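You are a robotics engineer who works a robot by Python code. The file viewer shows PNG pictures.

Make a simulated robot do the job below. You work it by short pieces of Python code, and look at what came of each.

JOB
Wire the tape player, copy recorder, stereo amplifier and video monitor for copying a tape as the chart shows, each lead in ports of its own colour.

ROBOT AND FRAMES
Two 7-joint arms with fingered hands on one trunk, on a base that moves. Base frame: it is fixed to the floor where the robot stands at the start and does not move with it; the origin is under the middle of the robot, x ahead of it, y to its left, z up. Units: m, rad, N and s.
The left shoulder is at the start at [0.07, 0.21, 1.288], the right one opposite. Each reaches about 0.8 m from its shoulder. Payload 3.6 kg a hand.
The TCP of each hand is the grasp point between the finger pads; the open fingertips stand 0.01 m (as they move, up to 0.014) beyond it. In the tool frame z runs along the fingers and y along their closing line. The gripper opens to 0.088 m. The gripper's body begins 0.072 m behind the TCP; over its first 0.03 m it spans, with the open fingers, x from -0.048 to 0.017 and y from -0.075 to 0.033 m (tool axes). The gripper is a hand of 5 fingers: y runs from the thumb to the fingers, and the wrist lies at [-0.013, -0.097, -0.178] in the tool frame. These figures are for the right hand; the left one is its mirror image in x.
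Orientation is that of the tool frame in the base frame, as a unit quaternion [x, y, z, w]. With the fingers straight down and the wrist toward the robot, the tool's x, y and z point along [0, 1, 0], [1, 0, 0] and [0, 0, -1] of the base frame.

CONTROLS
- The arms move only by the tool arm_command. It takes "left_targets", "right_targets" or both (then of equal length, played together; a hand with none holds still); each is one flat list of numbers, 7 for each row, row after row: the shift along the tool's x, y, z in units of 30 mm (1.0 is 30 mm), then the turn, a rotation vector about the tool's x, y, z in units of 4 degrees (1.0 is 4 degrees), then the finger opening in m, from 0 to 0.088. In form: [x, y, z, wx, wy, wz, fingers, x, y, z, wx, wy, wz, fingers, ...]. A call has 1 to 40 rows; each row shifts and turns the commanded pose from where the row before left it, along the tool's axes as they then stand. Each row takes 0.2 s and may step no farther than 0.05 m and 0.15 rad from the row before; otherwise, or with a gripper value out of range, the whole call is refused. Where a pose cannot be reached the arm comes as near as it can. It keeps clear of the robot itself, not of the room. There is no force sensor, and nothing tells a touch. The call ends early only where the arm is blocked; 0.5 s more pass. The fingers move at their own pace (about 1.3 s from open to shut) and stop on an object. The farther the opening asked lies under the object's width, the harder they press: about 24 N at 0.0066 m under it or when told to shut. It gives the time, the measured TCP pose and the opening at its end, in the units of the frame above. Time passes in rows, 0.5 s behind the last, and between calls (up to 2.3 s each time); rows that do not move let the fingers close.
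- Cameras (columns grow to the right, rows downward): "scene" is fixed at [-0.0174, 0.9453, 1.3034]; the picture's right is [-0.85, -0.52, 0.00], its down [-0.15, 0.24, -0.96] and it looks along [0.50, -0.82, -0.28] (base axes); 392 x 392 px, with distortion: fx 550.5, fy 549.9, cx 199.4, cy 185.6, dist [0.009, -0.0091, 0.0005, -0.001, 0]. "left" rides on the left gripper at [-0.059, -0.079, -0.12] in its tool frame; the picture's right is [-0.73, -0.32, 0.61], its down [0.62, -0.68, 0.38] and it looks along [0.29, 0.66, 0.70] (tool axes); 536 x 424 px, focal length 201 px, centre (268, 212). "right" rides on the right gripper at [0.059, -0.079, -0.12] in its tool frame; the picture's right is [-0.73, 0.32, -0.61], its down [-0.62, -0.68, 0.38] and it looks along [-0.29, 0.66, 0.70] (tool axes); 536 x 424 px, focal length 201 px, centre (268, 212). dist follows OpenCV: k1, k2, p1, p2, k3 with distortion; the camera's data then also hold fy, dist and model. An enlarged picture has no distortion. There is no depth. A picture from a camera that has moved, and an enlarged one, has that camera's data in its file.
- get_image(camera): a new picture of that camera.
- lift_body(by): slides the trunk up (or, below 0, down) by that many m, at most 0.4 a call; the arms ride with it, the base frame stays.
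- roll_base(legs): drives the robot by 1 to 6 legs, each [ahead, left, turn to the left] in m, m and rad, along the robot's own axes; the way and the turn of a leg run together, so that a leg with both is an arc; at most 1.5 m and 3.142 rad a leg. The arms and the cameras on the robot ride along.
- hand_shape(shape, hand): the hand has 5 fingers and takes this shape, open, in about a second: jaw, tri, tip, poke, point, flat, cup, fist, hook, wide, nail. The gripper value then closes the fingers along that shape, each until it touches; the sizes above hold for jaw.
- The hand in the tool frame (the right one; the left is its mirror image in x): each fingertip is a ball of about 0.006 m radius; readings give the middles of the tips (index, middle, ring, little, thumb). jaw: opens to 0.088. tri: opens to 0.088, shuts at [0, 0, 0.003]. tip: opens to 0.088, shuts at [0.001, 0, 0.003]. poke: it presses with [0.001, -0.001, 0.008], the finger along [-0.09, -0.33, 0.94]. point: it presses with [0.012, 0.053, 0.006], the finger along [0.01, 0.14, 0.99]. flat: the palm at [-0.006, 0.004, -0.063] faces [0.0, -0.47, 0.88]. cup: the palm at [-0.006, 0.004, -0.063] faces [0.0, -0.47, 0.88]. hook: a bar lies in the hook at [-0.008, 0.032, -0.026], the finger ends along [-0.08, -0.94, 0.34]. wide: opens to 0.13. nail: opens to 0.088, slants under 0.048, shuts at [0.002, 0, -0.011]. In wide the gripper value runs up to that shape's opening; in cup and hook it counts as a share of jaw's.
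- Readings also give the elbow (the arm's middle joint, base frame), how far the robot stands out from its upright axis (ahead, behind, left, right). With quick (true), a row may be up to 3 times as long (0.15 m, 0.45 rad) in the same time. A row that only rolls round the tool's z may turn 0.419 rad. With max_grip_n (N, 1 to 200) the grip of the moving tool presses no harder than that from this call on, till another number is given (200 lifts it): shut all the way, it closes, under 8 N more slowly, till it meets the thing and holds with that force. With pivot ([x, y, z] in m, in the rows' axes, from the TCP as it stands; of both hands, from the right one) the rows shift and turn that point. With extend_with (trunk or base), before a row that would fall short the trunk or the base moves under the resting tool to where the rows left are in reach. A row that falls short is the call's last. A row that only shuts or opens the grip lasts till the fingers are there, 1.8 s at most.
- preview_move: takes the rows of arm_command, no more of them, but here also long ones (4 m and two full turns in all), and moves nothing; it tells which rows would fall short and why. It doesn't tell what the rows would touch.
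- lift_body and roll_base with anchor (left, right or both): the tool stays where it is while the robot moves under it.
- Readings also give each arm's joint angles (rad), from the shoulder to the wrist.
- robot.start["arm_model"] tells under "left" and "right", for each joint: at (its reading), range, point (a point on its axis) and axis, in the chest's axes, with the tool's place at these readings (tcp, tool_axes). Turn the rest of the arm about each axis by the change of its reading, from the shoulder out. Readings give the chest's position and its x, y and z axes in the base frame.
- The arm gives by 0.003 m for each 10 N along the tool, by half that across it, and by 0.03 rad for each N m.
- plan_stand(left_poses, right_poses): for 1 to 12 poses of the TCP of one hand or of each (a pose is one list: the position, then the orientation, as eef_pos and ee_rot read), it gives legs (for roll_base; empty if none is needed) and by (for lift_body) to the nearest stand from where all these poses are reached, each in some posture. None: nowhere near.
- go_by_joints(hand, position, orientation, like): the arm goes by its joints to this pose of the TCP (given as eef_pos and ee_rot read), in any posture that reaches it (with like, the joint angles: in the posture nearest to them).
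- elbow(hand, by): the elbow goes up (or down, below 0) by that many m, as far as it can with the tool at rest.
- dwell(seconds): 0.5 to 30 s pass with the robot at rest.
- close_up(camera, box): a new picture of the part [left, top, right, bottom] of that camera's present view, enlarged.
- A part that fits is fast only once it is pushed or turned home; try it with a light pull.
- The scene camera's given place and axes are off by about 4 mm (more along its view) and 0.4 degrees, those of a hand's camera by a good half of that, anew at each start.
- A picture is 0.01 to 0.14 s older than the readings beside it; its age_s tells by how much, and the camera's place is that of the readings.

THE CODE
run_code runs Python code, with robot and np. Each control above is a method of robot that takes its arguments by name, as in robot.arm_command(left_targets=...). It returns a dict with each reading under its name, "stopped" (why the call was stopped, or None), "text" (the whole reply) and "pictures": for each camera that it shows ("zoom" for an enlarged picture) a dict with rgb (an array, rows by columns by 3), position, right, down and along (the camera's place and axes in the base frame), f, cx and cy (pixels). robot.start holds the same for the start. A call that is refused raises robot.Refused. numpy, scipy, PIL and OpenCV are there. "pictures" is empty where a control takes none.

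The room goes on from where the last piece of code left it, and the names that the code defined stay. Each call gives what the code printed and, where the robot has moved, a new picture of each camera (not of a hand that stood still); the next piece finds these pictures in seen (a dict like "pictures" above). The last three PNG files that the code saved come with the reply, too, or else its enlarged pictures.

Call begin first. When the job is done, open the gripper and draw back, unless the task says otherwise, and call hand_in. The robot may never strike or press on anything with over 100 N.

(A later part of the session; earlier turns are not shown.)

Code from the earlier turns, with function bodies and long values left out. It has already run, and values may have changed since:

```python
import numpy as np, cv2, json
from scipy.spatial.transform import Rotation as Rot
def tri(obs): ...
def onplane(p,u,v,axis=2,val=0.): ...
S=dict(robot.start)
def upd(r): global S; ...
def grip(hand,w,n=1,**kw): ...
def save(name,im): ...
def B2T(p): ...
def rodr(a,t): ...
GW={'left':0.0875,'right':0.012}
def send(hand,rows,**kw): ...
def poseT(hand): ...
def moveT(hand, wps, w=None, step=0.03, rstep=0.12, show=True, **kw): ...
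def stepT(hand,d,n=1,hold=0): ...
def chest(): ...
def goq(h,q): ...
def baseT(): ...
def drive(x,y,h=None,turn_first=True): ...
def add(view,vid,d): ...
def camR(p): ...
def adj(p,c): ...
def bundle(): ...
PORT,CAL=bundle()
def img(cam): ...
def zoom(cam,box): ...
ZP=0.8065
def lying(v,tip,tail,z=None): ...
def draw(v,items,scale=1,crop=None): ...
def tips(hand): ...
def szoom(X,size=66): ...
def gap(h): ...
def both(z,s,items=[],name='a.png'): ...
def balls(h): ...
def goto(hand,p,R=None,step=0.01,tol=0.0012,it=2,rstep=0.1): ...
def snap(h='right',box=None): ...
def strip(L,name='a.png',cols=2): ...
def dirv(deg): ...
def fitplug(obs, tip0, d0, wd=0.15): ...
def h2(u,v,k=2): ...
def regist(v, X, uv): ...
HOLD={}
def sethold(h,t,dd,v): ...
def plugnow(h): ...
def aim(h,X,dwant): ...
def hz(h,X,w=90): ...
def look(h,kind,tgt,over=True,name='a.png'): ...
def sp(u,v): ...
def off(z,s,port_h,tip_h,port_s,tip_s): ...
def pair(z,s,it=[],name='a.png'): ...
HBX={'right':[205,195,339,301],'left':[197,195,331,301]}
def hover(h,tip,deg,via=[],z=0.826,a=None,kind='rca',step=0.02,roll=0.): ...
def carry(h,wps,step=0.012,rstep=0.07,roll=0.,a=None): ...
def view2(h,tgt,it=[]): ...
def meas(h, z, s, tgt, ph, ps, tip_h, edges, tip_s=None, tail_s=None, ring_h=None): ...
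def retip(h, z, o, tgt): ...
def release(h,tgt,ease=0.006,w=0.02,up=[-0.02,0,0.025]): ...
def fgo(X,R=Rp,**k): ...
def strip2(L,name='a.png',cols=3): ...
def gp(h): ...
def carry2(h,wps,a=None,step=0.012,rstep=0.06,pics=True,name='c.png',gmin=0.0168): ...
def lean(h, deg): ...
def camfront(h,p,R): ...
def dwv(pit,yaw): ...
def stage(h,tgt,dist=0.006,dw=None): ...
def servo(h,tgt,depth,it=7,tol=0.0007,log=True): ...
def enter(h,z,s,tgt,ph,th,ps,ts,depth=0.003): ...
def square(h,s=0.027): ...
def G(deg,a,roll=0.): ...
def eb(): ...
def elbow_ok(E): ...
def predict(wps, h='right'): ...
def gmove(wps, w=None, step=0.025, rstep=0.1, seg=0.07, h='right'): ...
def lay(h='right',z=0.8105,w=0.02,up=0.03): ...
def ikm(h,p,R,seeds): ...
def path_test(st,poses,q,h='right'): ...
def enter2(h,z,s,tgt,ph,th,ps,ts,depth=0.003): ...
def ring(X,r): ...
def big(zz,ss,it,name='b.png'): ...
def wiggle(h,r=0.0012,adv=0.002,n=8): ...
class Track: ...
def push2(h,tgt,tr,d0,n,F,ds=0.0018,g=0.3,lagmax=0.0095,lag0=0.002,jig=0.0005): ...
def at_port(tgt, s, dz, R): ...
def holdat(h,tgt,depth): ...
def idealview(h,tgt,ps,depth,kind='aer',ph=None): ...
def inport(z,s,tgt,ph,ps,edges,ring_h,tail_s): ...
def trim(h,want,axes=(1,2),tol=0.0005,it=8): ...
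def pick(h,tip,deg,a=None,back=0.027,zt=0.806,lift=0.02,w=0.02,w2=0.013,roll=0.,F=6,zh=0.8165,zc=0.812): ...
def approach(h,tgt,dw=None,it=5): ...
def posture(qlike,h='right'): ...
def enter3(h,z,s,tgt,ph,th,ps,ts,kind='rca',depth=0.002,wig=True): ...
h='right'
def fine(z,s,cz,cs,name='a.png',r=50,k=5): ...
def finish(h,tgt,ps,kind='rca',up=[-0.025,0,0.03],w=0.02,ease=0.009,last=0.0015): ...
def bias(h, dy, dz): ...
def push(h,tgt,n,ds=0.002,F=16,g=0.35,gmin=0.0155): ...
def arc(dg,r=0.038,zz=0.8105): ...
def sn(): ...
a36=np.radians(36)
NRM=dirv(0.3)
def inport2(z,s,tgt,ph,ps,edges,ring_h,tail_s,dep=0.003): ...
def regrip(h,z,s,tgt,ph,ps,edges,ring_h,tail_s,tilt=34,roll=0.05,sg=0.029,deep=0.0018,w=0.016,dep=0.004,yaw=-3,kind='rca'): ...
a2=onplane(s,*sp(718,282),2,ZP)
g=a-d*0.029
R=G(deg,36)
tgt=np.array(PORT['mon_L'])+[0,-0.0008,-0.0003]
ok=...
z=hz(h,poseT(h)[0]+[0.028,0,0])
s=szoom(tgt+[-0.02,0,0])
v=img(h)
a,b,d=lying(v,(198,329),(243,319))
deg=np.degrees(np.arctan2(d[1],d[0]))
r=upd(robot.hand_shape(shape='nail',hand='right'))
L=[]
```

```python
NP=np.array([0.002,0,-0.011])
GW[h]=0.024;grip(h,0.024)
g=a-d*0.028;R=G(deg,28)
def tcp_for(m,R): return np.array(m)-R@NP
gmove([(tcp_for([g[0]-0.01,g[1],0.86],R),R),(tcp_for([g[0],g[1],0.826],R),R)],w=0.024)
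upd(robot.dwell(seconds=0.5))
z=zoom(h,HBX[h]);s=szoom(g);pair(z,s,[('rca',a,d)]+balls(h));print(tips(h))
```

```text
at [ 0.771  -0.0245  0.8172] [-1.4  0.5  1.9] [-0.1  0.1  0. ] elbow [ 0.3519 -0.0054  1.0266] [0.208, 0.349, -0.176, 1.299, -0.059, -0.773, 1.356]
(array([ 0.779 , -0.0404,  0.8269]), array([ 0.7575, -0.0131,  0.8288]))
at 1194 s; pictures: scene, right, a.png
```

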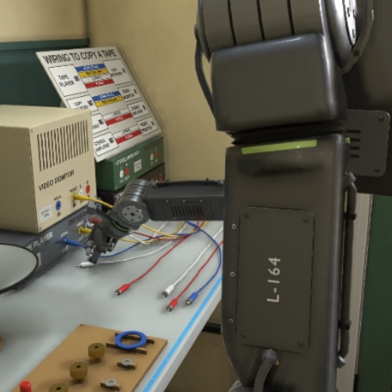

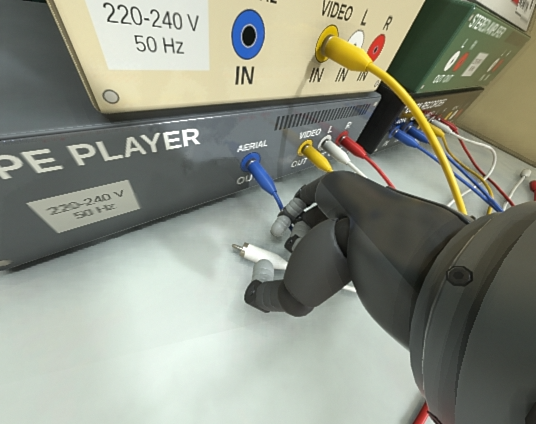

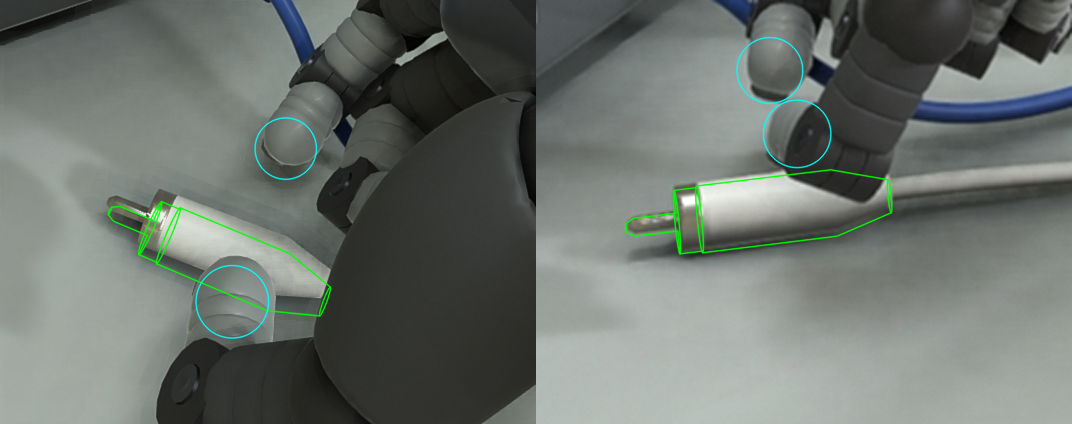

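```python
a=onplane(z,108,203,2,ZP);a2=onplane(s,*sp(627,224),2,ZP);print(a,a2);a=(2*a+a2)/3
g=a-d*0.028
goto(h,tcp_for([g[0],g[1],0.8135],R),R,step=0.005);print(tips(h))
stepT(h,[0,0,-0.008],n=3,hold=1);print(tips(h),gap(h))
L=[snap(h,HBX[h])]
GW[h]=0;grip(h,0.0,max_grip_n=6);upd(robot.dwell(seconds=0.6));print(tips(h),gap(h));L.append(snap(h,HBX[h]))
stepT(h,[0,0,0.014],n=4,hold=2);print(tips(h),gap(h));strip2(L,'c.png')
z=zoom(h,HBX[h]);s=szoom(np.mean(tips(h),0));pair(z,s,balls(h))
```

```text
[ 0.7939 -0.011   0.8065] [ 0.7929 -0.0119  0.8065]
right at [ 0.7742 -0.0256  0.8026] err [ 0.4  0.3 -0.2] [-0.1 -0.   0. ] [0.229, 0.332, -0.178, 1.218, -0.08, -0.714, 1.361]
(array([ 0.7829, -0.0415,  0.8119]), array([ 0.7605, -0.0142,  0.8145]))
(array([ 0.7822, -0.044 ,  0.8064]), array([ 0.7611, -0.0161,  0.8079])) gap 35.0 open 24.3 idx [  1.6  17.8 -10.9] th [  1.8 -17.2 -12.5]
(array([ 0.7778, -0.0333,  0.8075]), array([ 0.7661, -0.0181,  0.8078])) gap 19.2 open 7.1 idx [  3.1   7.5 -11.3] th [  2.8 -11.7 -11.7]
(array([ 0.7769, -0.0337,  0.8191]), array([ 0.7642, -0.0193,  0.8206])) gap 19.2 open 4.6 idx [ 3.2  7.1 -9.5] th [  2.3 -12.  -11.6]
at 1201 s; pictures: scene, right, c.png, a.png
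```

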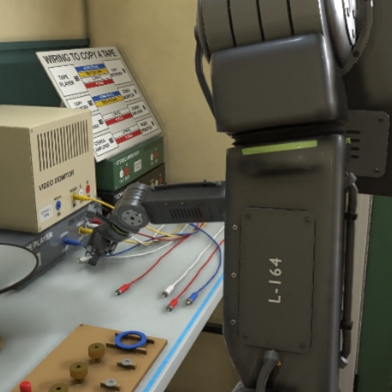

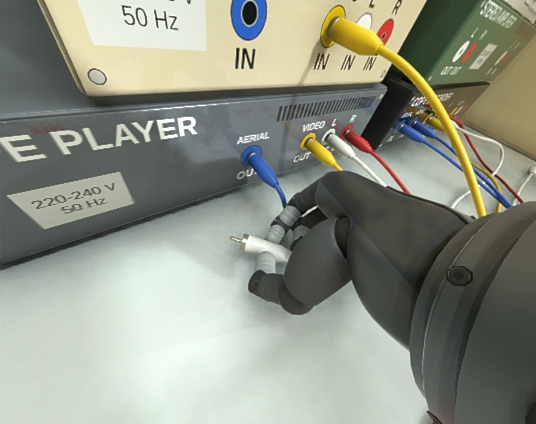

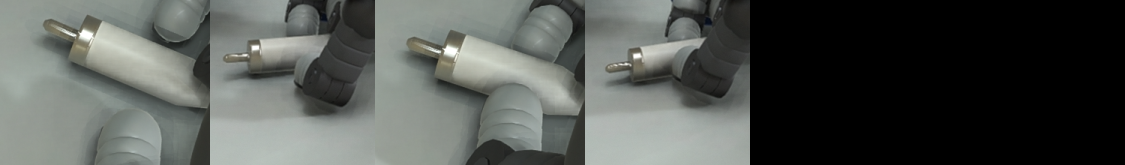

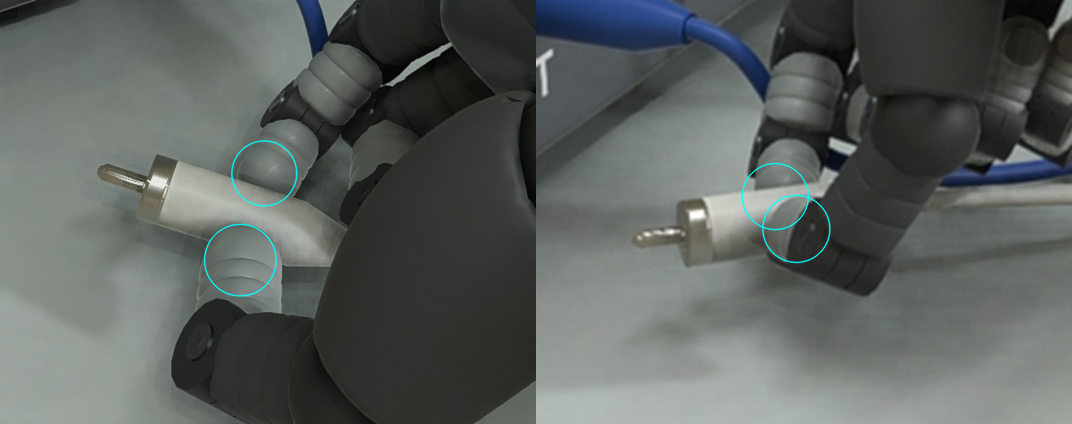

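```python
L=[]
def snn(): 
    L.append(snap(h,[215,185,349,291]));print(np.round(np.mean(tips(h),0),4),gap(h))
m=np.mean(tips(h),0)
for F in (10,14):
    grip(h,0.0,max_grip_n=F);upd(robot.dwell(seconds=0.5))
    for dg,tl in((10,33),(36,28)):
        Rn=G(dg,tl);moveT(h,[(tcp_for(m+[-0.01*(dg<20),0,0.003],Rn),Rn)],step=0.01,rstep=0.08,show=False);snn()
strip2(L,'c.png')
z=zoom(h,HBX[h]);s=szoom(np.mean(tips(h),0));pair(z,s,balls(h))
```

```text
[ 0.7609 -0.0224  0.8198] gap 19.6 open 5.1 idx [ 3.2  7.1 -9.5] th [  0.2 -12.2 -11.3]
[ 0.7685 -0.0239  0.8221] gap 19.7 open 4.1 idx [ 3.2  7.1 -9.5] th [  2.1 -12.5 -11.1]
[ 0.7618 -0.0246  0.8232] gap 18.8 open 4.5 idx [ 3.2  7.1 -9.5] th [  2.4 -11.6 -10.9]
[ 0.7698 -0.0252  0.8226] gap 18.8 open 4.5 idx [ 3.2  7.1 -9.5] th [  2.4 -11.6 -10.9]
at 1210 s; pictures: scene, right, c.png, a.png
```

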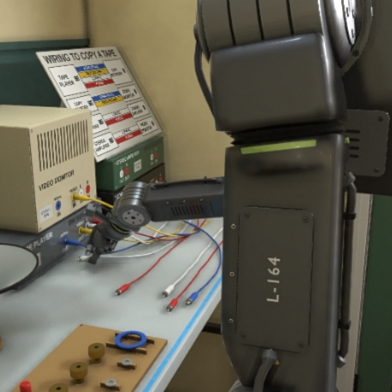

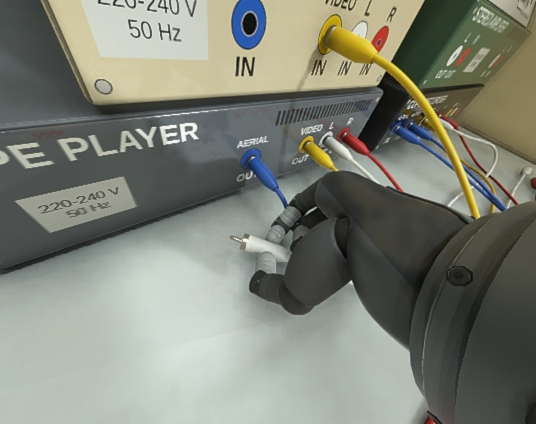

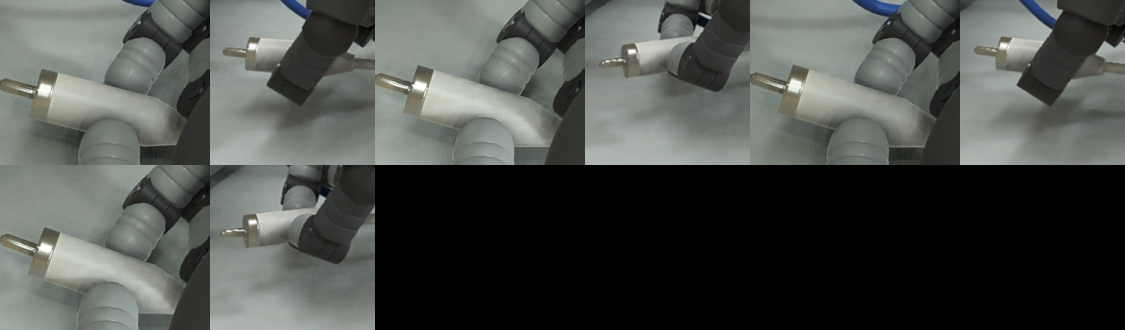

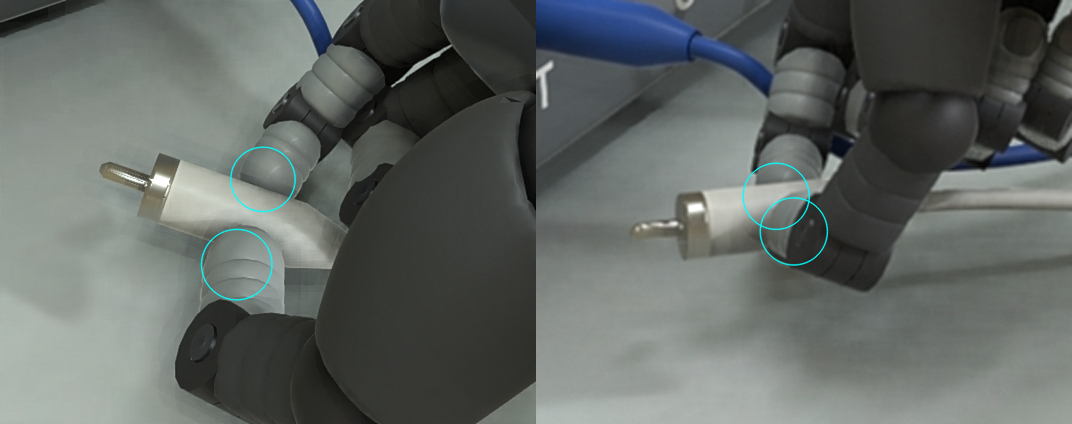

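```python
grip(h,0.0,max_grip_n=11)
m=np.mean(tips(h),0)
zz=z;t,dd=fitplug([(z,'c',0,(101,168)),(z,'e',0.006,(200,171)),(z,'e',0.006,(300,201)),(z,'e',0.006,(185,229)),(z,'c',0.013,(169,191)),(s,'c',0,sp(630,232))],m+dirv(36)*0.028,dirv(36),wd=0.25)
sethold(h,t,dd,z);print('s',(t-m)@dd,'axis-mid',np.round((t-dd*((t-m)@dd)-m)*1000,1))
pair(z,s,[('rca',t,dd)])
K,e=tri([(z,215,357),(s,*sp(835,262))]);p,R=poseT(h);print('knuckle',R.T@(K-p),e)
for rl in (0.45,0.6):
  for tl in (33,38):
    Rn=G(-5,tl,rl);P=tcp_for([0.822,-0.138,0.9285],Rn)
    print(rl,tl,'cam',round(camfront(h,P,Rn),4));predict([(tcp_for([0.74,-0.05,0.90],G(5,33)),G(5,33)),(P,Rn)])
```

```text
tip [ 0.7908 -0.0069  0.8235] yaw 50.1 pitch 15.3 maxres 2.4
s 0.026458914457367838 axis-mid [ 4.6 -1.5 -6.4]
knuckle [-0.0011 -0.028  -0.0129] [0.0017, 0.0017]
0.45 33 cam 0.8273
  pred [ 0.744 -0.05   0.89 ] q [ 0.15  0.26 -0.1   1.59 -0.42 -1.23  1.84] err 0.000 elbow [0.34 0.02 1.02] 
  pred [ 0.827 -0.134  0.919] q [ 0.57  0.33  0.13  1.08  0.03 -1.21  1.7 ] err 0.000 elbow [ 0.44 -0.01  1.08] 
0.45 38 cam 0.8162
  pred [ 0.744 -0.05   0.89 ] q [ 0.15  0.26 -0.1   1.59 -0.42 -1.23  1.84] err 0.000 elbow [0.34 0.02 1.02] 
  pred [ 0.828 -0.134  0.92 ] q [ 0.52  0.32  0.14  1.13  0.02 -1.14  1.76] err 0.000 elbow [ 0.43 -0.01  1.07] 
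0.6 33 cam 0.8254
  pred [ 0.744 -0.05   0.89 ] q [ 0.15  0.26 -0.1   1.59 -0.42 -1.23  1.84] err 0.000 elbow [0.34 0.02 1.02] 
  pred [ 0.827 -0.133  0.92 ] q [ 0.6   0.35  0.19  1.03  0.18 -1.22  1.64] err 0.000 elbow [ 0.45 -0.02  1.09] 
0.6 38 cam 0.8143
  pred [ 0.744 -0.05   0.89 ] q [ 0.15  0.26 -0.1   1.59 -0.42 -1.23  1.84] err 0.000 elbow [0.34 0.02 1.02] 
  pred [ 0.828 -0.133  0.92 ] q [ 0.54  0.34  0.2   1.09  0.16 -1.16  1.71] err 0.000 elbow [ 0.44 -0.01  1.07]
at 1211 s; pictures: scene, a.png
```

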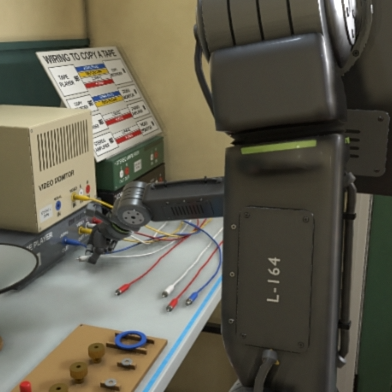

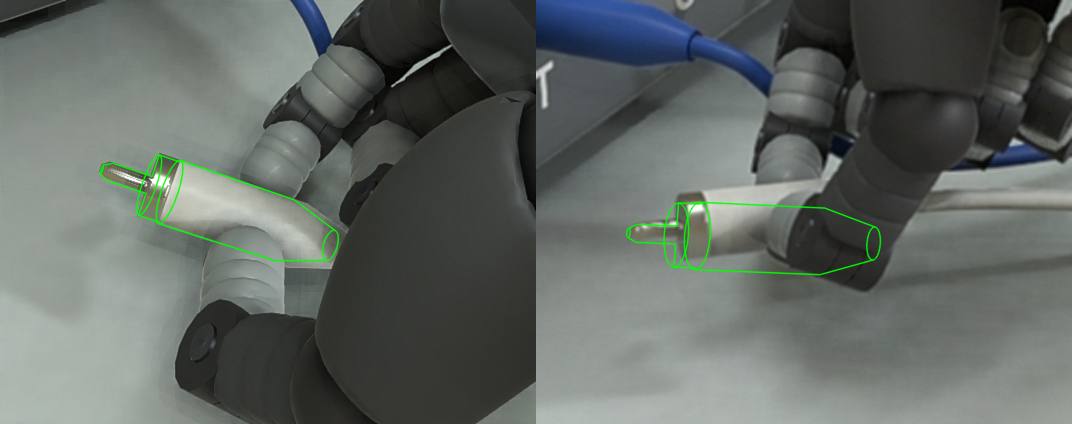

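```python
HBX['right']=[210,188,344,294]
def carryN(wps,name='c.png',step=0.01,rstep=0.07,gmin=0.016):
    L=[]
    for m,dg,tl,rl in wps:
        R=G(dg,tl,rl);r=moveT(h,[(tcp_for(m,R),R)],step=step,rstep=rstep,show=False)
        print(np.round(np.mean(tips(h),0),4),dg,gap(h),S[h+'_joint angles']);L.append(snap(h,HBX[h]))
        if gp(h)<gmin or r['stopped'] or not elbow_ok(B2T(S[h+'_elbow'])): print('WEAK/STOP',r['stopped']);eb();strip2(L,name);return False
    strip2(L,name);return True
ok=carryN([([0.755,-0.03,0.86],18,30,0.05),([0.745,-0.06,0.92],4,32,0.2)])
if ok:
    r=upd(robot.lift_body(by=0.05,anchor='right'));print(r['stopped'],chest()[0],gap(h))
    ok=carryN([([0.76,-0.115,0.952],-4,33,0.45),([0.795,-0.139,0.933],-5,33,0.58)],name='b.png')
upd(robot.dwell(seconds=0.5));eb()
z=hz(h,np.mean(tips(h),0)+[0.028,0,0]);s=szoom(tgt+[-0.02,0,0]);pair(z,s)
```

```text
[ 0.7557 -0.0262  0.8583] 18 gap 18.8 open 4.9 idx [ 3.2  7.1 -9.5] th [  2.4 -11.6 -10.9] [0.182, 0.326, -0.182, 1.464, -0.229, -1.058, 1.71]
[ 0.7458 -0.0583  0.9214] 4 gap 18.8 open 4.9 idx [ 3.2  7.1 -9.5] th [  2.4 -11.6 -10.9] [0.199, 0.307, -0.023, 1.642, -0.154, -1.34, 1.759]
None [0.128  0.3442 1.3542] gap 18.8 open 4.9 idx [ 3.2  7.1 -9.5] th [  2.4 -11.6 -10.9]
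[ 0.7604 -0.1132  0.9515] -4 gap 18.8 open 4.9 idx [ 3.2  7.1 -9.5] th [  2.4 -11.6 -10.9] [0.293, 0.34, 0.138, 1.41, 0.094, -1.269, 1.758]
[ 0.7972 -0.1376  0.9355] -5 gap 18.8 open 4.4 idx [ 3.2  7.1 -9.5] th [  2.4 -11.6 -10.9] [0.463, 0.358, 0.173, 1.093, 0.199, -1.147, 1.684]
elbow [ 0.4183 -0.0192  1.1134] [0.463, 0.358, 0.171, 1.091, 0.197, -1.147, 1.684]
at 1220 s; pictures: scene, right, left, c.png, b.png, a.png
```

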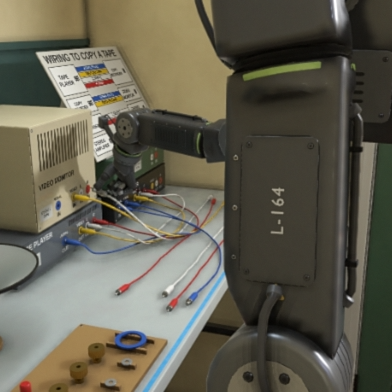

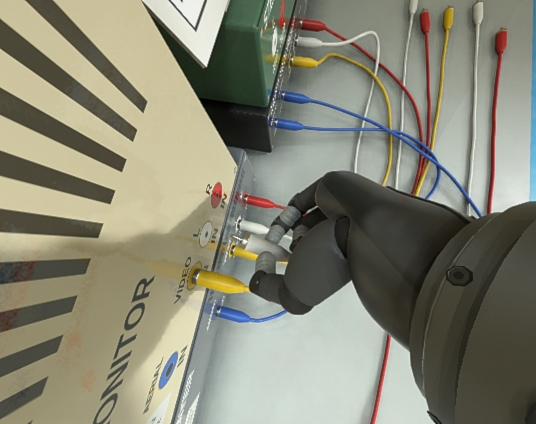

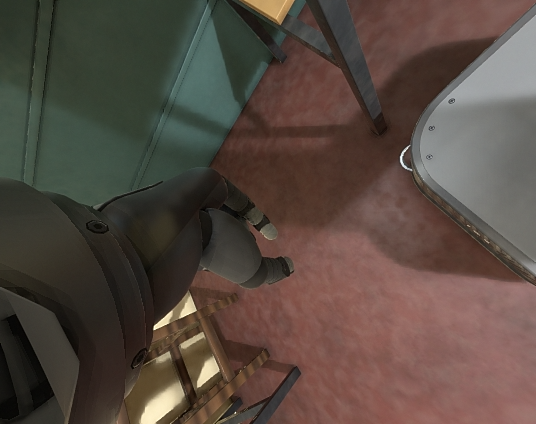

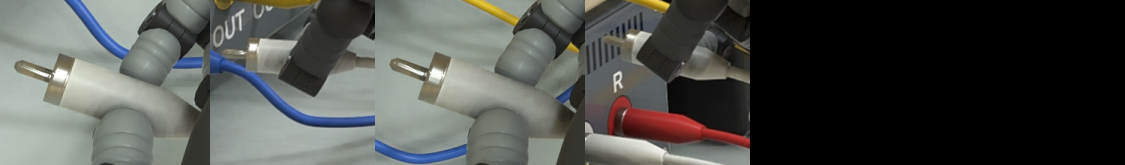

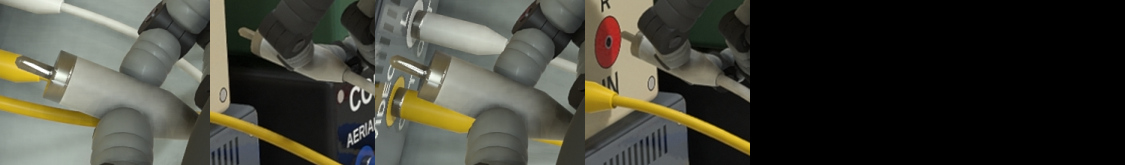

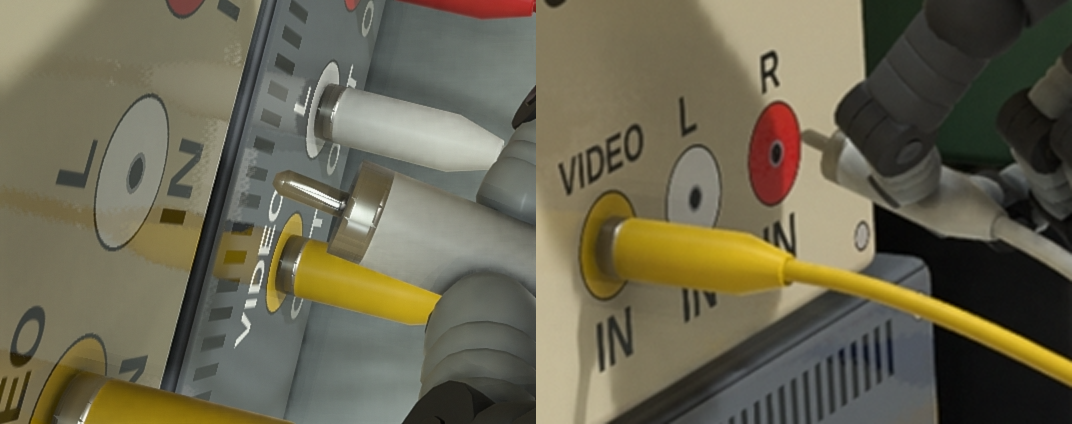

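```python
print(tri([(z,136,172),(s,*sp(695,198))]))
zz,ss,t,dd=meas(h,z,s,tgt,(136,172),(695,198),(275,181),[(410,179),(470,202),(385,273),(420,287)],(802,135),(996,228),(374,218))
pair(zz,ss,[('rca',t,dd)]+balls(h),name='b.png')
m=np.mean(tips(h),0);print('s',(t-m)@dd)
p1,R1=aim(h,tgt,NRM);print(np.degrees(np.arcsin(R1[0,2])),camfront(h,p1,R1),'plug in tool',HOLD[h][1])
def aim2(h,X,dwant,cam=None,lim=0.004):
    # as aim, but turned back about the closing line until the camera clears the panel
    p1,R1=aim(h,X,dwant)
    for k in range(0,40):
        Rk=R1@Rot.from_rotvec([0,np.radians(k),0]).as_matrix();pk=np.array(X)-Rk@HOLD[h][0]
        if camfront(h,pk,Rk)<(X[0] if cam is None else cam)-lim: break
    return pk,Rk,k
pk,Rk,k=aim2(h,tgt,NRM,lim=0.006);print(k,Rk@HOLD[h][1],np.degrees(np.arcsin(Rk[0,2])));predict([(pk,Rk)])
```

```text
(array([ 0.8463, -0.1388,  0.928 ]), [0.0, 0.0])
tip [ 0.8235 -0.1413  0.9422] yaw -7.1 pitch 15.7 maxres 1.1
offset [ 22.4   3.5 -13.9] axis-mid [ 0.2 -0.3 -1. ]
s 0.0273182439961844
19.022836037022582 0.8638620122541205 plug in tool [ 0.9379 -0.1236  0.324 ]
10 [ 0.9847 -0.0851  0.152 ] 28.93793278100584
  pred [ 0.821 -0.132  0.915] q [ 0.69  0.36  0.09  0.75  0.14 -1.12  1.64] err 0.000 elbow [ 0.47 -0.02  1.15]
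at 1220 s; pictures: b.png
```

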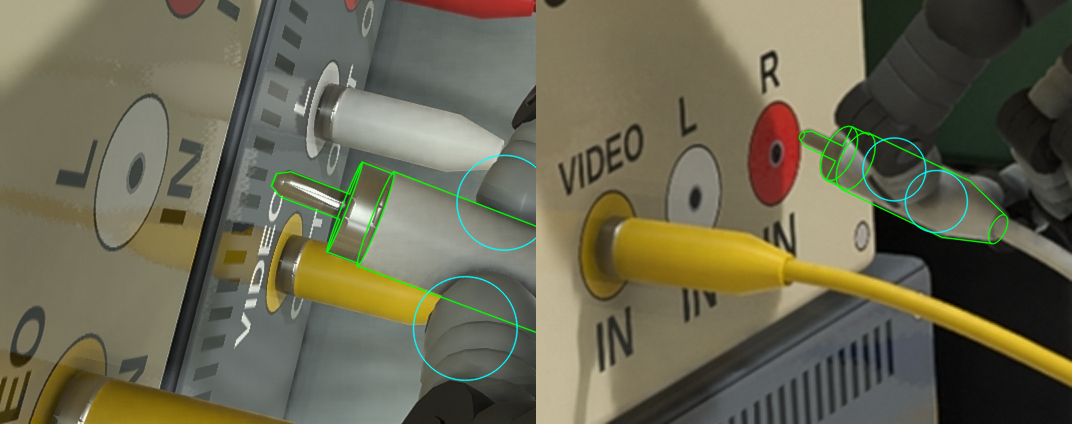

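```python
Rk=rodr(NRM,0.08)@Rk
def goaim(h,tgt,Rk,it=3):
    p1=tgt-NRM*0.005-Rk@HOLD[h][0];print('cam at touch',camfront(h,p1,Rk)+0.005)
    moveT(h,[(p1-NRM*0.008+[0,0,0.003],Rk),(p1,Rk)],step=0.007,rstep=0.06,show=False)
    servo(h,tgt,-0.003,it=it)
    return view2(h,tgt)
z,s=goaim(h,tgt,Rk);eb()
fine(z,s,(215,190),(715,198),name='c.png')
```

```text
cam at touch 0.8391226709275796
 off [5.1 1.1 2.1] off [ 2.3  0.2 -2.1] off [ 3.8 -2.3 -0.3]
pred off [ 3.8 -2.3 -0.3] gap 18.8 open 4.4 idx [ 3.2  7.1 -9.5] th [  2.4 -11.6 -10.9]
elbow [ 0.464  -0.0204  1.1516] [0.674, 0.367, 0.126, 0.771, 0.209, -1.162, 1.606]
at 1224 s; pictures: scene, right, a.png, c.png
```

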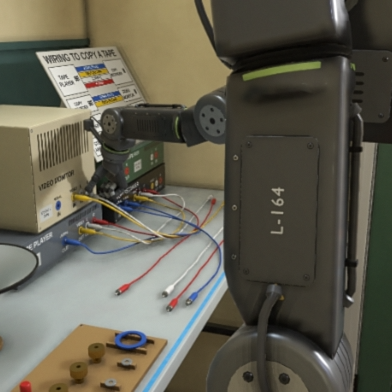

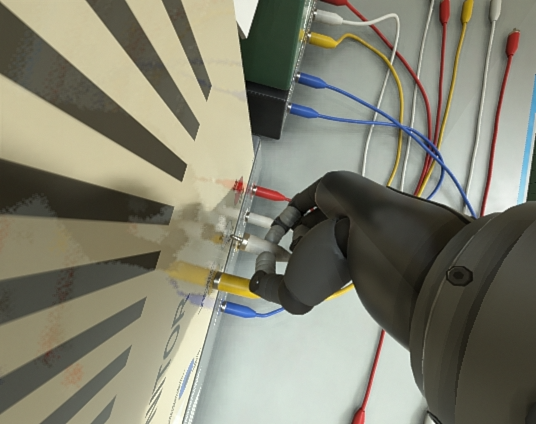

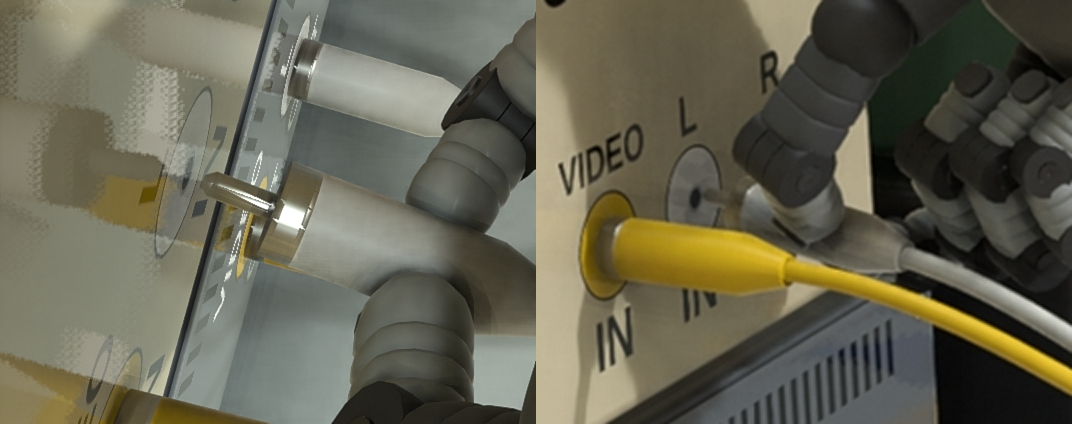

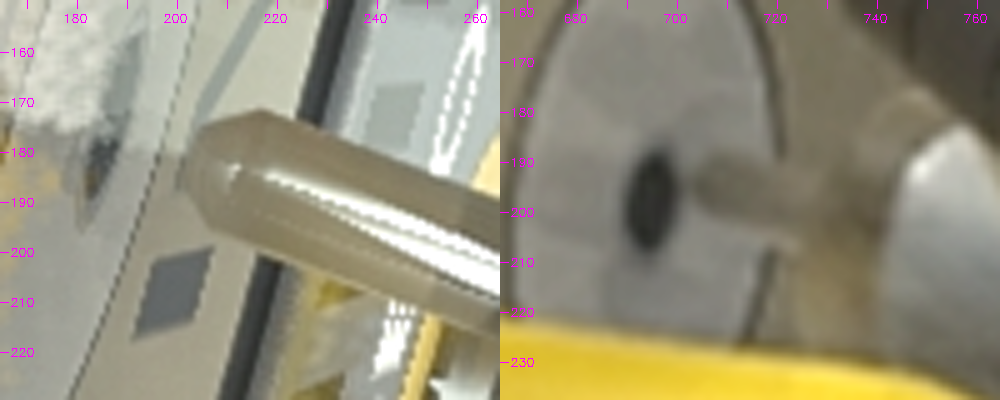

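```python
z,s=enter3(h,z,s,tgt,(187,174),(203,181),(695,197.5),(703.5,194.5),kind='rca',depth=0.003,wig=False)
pair(z,s,name='b.png');print(camfront(h,*poseT(h)))
```

```text
port [ 0.8447 -0.1363  0.9289] [0.0, 0.0] tip [ 0.8426 -0.1361  0.9298] [0.0, 0.0] offset mm [ 2.2 -0.3 -0.9]
 off [ 2.8  2.  -1.2] off [ 1.7 -0.   0. ]
[-1.4  1.1  1.1]
gap 18.8 open 4.4 idx [ 3.2  7.1 -9.5] th [  2.4 -11.6 -10.9] [ 0.8209 -0.13    0.9139]
0.8392219872319118
at 1226 s; pictures: scene, right, a.png, b.png
```

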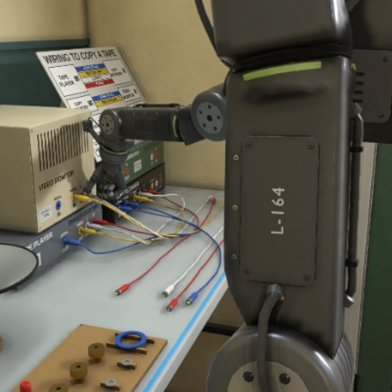

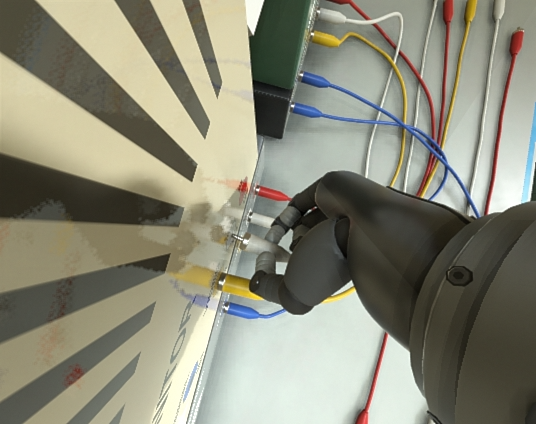

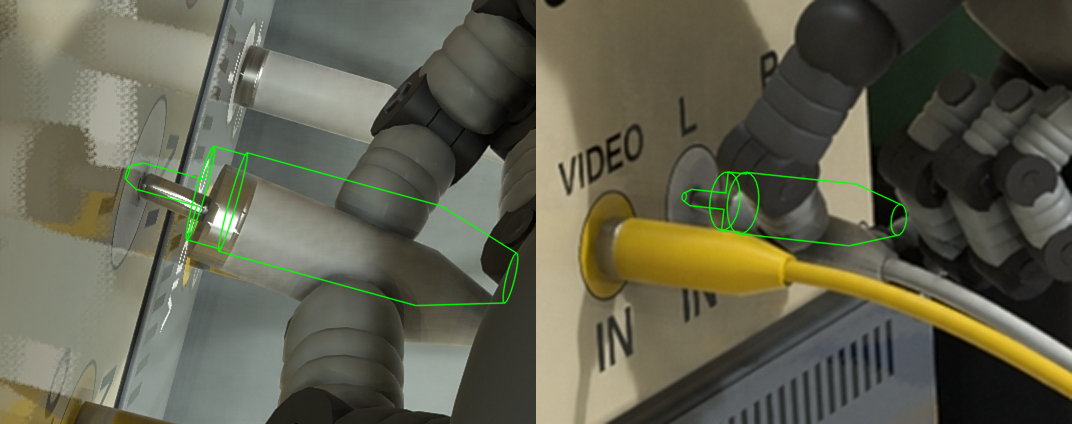

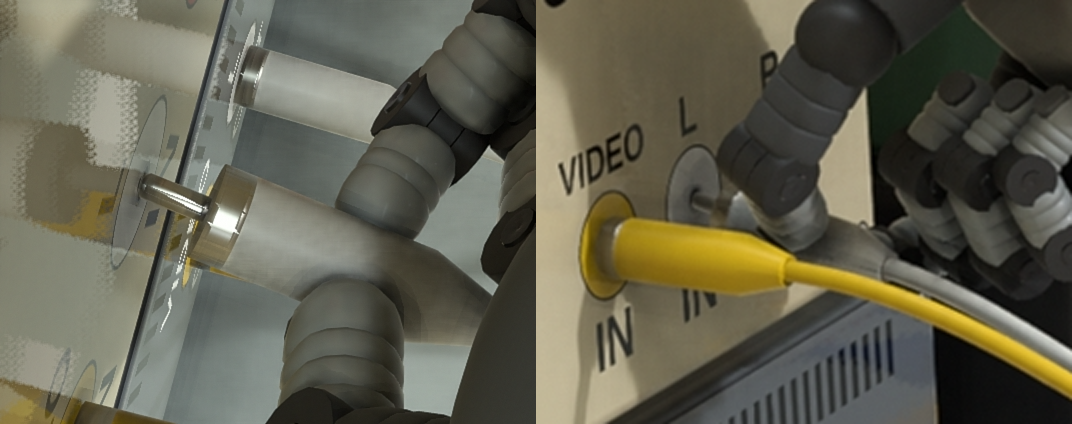

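```python
def leanN(h,deg,d=(0,0,0),n=3):
    # turn the hand about the line between the fingertips and shift it by d; the plug's own pose is taken to stay
    t,dd=plugnow(h);p,R=poseT(h);f=np.array(S[h+'_fingertips']);c=(f[0]+f[4])/2
    Q=Rot.from_rotvec([0,np.radians(deg)/n,0]).as_matrix();rows=[];Rc=R.copy()
    for k in range(n):
        sh=c-Q@c+Rc.T@np.array(d,float)/n;rows.append(list(sh/0.03)+[0,deg/n/4,0,GW[h]]);Rc=Rc@Q
    send(h,rows+[[0]*6+[GW[h]]]*2);p,R=poseT(h);HOLD[h]=(R.T@(t-p),R.T@dd);print('tilt',np.degrees(np.arcsin(R[0,2])),'cam',camfront(h,p,R),gap(h))
t,dd,cor=inport2(z,s,tgt,(139,181),(695,197.5),[(280,189),(330,208),(260,285),(295,298)],(238,228),(890,265),dep=0.0015)
leanN(h,4,[0.001,cor[1]*0.9,cor[2]*0.9],n=4)
holdat(h,tgt,0.003)
z,s=idealview(h,tgt,(695,197.5),0.003,'rca');pair(z,s,name='b.png')
```

```text
tip [ 0.8466 -0.1376  0.9287] yaw -6.6 pitch 9.5 maxres 2.4
depth 0.8 s 28.6 move hand dy dz [-3.3  4.6]
tilt 32.86693689556335 cam 0.8323614114816762 gap 18.7 open 4.0 idx [ 3.2  7.1 -9.5] th [  0.5 -11.3 -11.8]
gap 18.7 open 4.0 idx [ 3.2  7.1 -9.5] th [  0.5 -11.3 -11.8] [ 0.824  -0.1309  0.9187]
at 1228 s; pictures: scene, right, a.png, b.png
```

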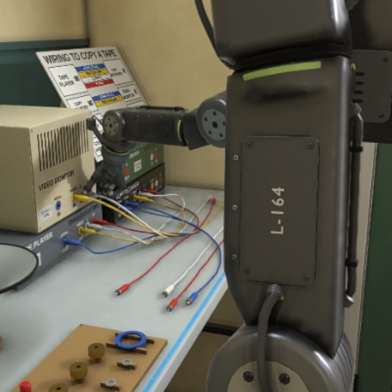

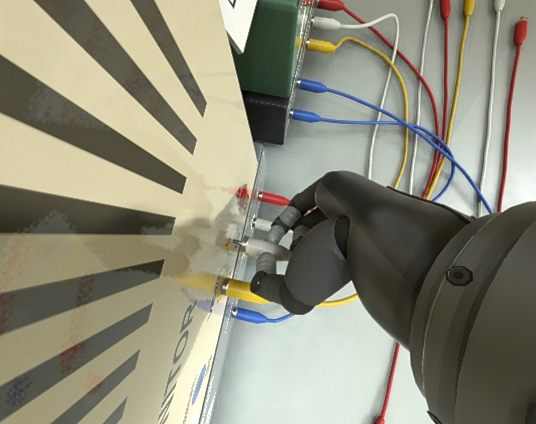

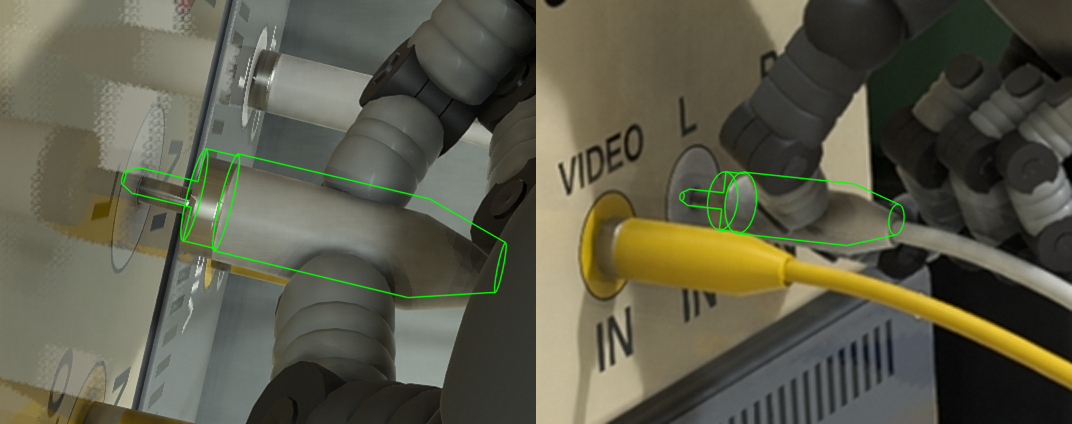

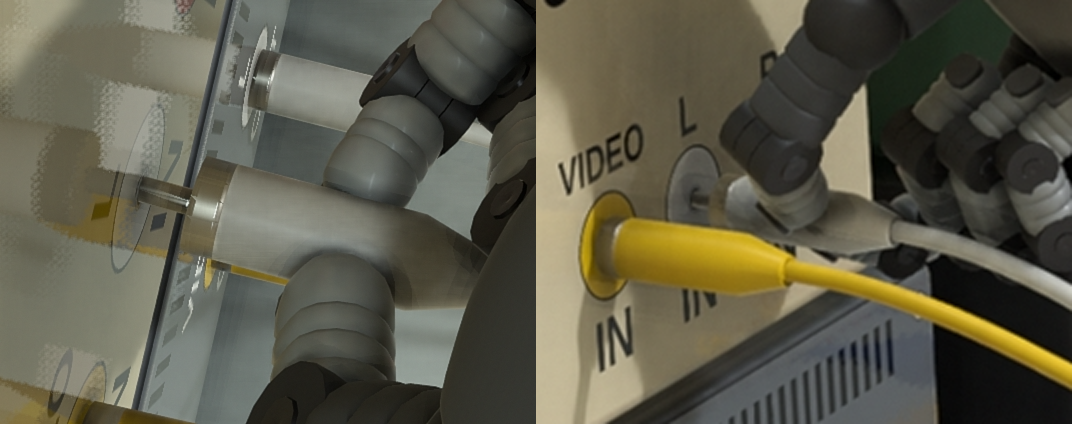

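```python
bias(h,-0.0003,0.0012)
stepT(h,[0.001,-0.0003,0.001],n=1,hold=1);print(np.round((tgt-plugnow(h)[0])*1000,1))
push(h,tgt,3,ds=0.002,F=14,gmin=0.0155)
z,s=idealview(h,tgt,(695,197.5),0.007,'rca');pair(z,s,name='b.png');print(camfront(h,*poseT(h)))
```

```text
[-2.6  2.4  0.7]
F 14 gap 19.2 open 3.6 
 off [-4.7  1.9  1. ] gap 19.1 open 3.5 
 off [-4.8  1.6 -1.2] gap 19.1 open 3.4 
 off [-5.8  0.8  0.9] gap 19.8 open 3.4 
gap 19.8 open 3.4 idx [ 3.3  7.5 -9.9] th [ -1.8 -11.5 -12. ] [ 0.8268 -0.1319  0.919 ]
0.835338504276504
at 1232 s; pictures: scene, right, a.png, b.png
```

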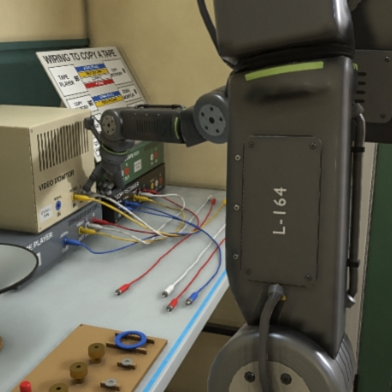

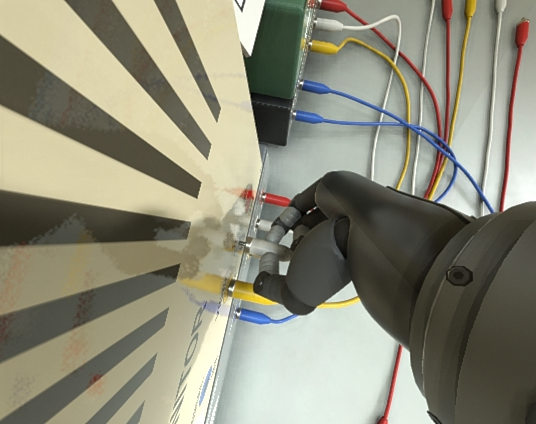

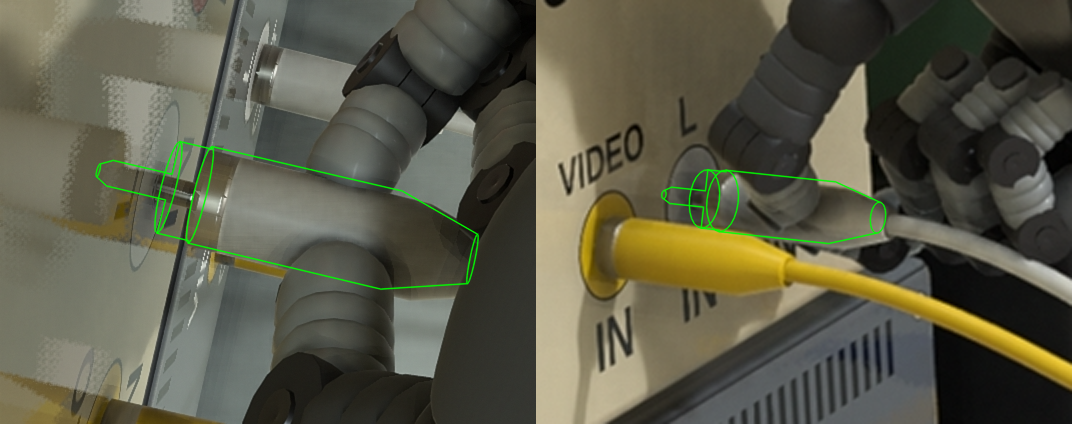

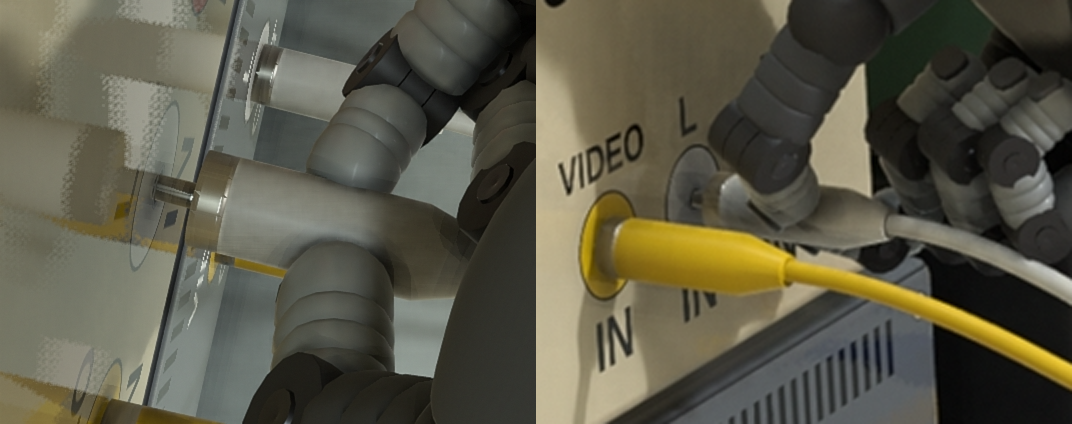

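```python
leanN(h,2.5,[0.0,0,0.0006],n=2)
push(h,tgt,3,ds=0.002,F=18,gmin=0.0155)
z,s=idealview(h,tgt,(695,197.5),0.009,'rca');pair(z,s,name='b.png');print(camfront(h,*poseT(h)))
```

```text
tilt 35.15914927753744 cam 0.8313270908993426 gap 19.8 open 3.4 idx [ 3.3  7.5 -9.9] th [ -1.8 -11.5 -12. ]
F 18 gap 19.8 open 3.5 
 off [-6.4  1.2  0.4] gap 19.8 open 3.3 
 off [-8.7  1.8  0.1] gap 18.2 open 3.3 
 off [-11.2   2.1  -0.5] gap 18.2 open 3.3 
gap 18.2 open 3.3 idx [ 3.3  7.5 -9.9] th [ -2.6  -9.7 -11.4] [ 0.8338 -0.1336  0.9204]
0.8371210899220525
at 1236 s; pictures: scene, right, a.png, b.png
```

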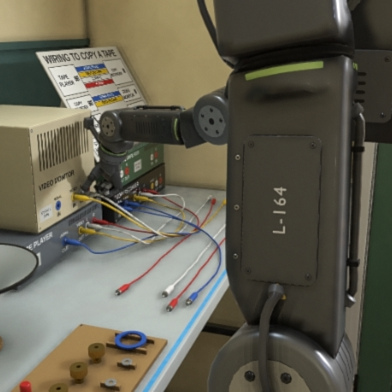

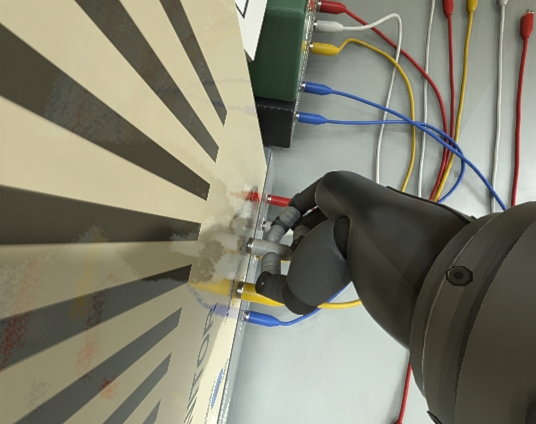

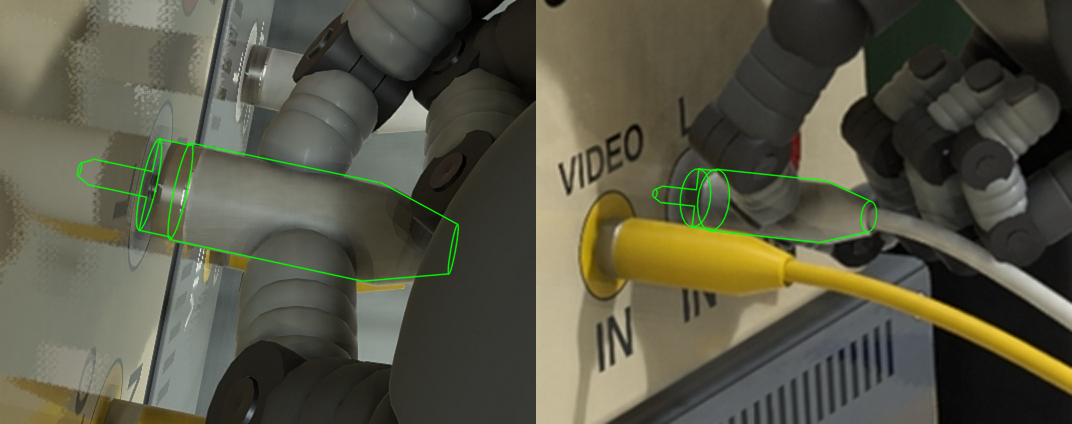

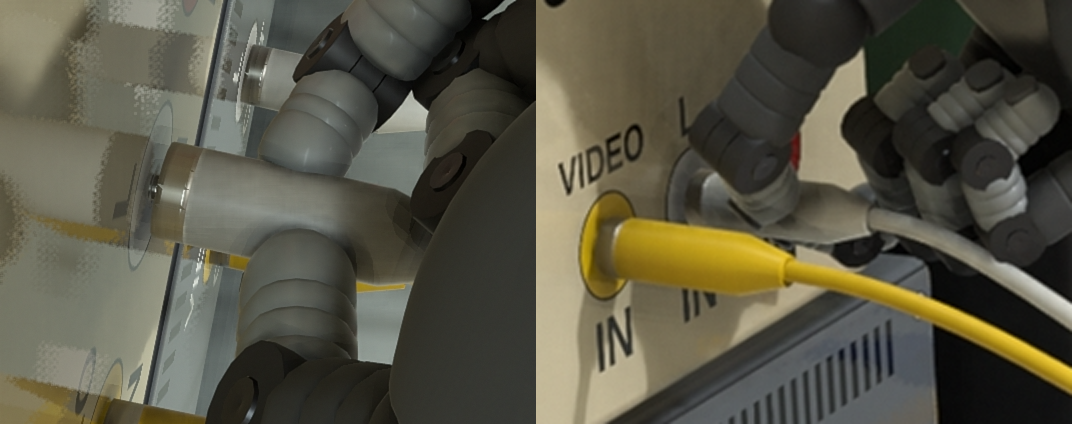

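```python
bias(h,-0.0012,0)
push(h,tgt,2,ds=0.0015,F=None,gmin=0.0155)
z,s=idealview(h,tgt,(695,197.5),0.009,'rca');pair(z,s,name='b.png');print(camfront(h,*poseT(h)))
```

```text
off [-11.6   0.7  -0.4] gap 18.2 open 3.4 
 off [-12.6  -0.4  -0.6] gap 18.2 open 3.4 
gap 18.2 open 3.4 idx [ 3.3  7.5 -9.9] th [ -2.6  -9.7 -11.4] [ 0.8353 -0.1323  0.9205]
0.8385436275464195
at 1237 s; pictures: scene, a.png, b.png
```

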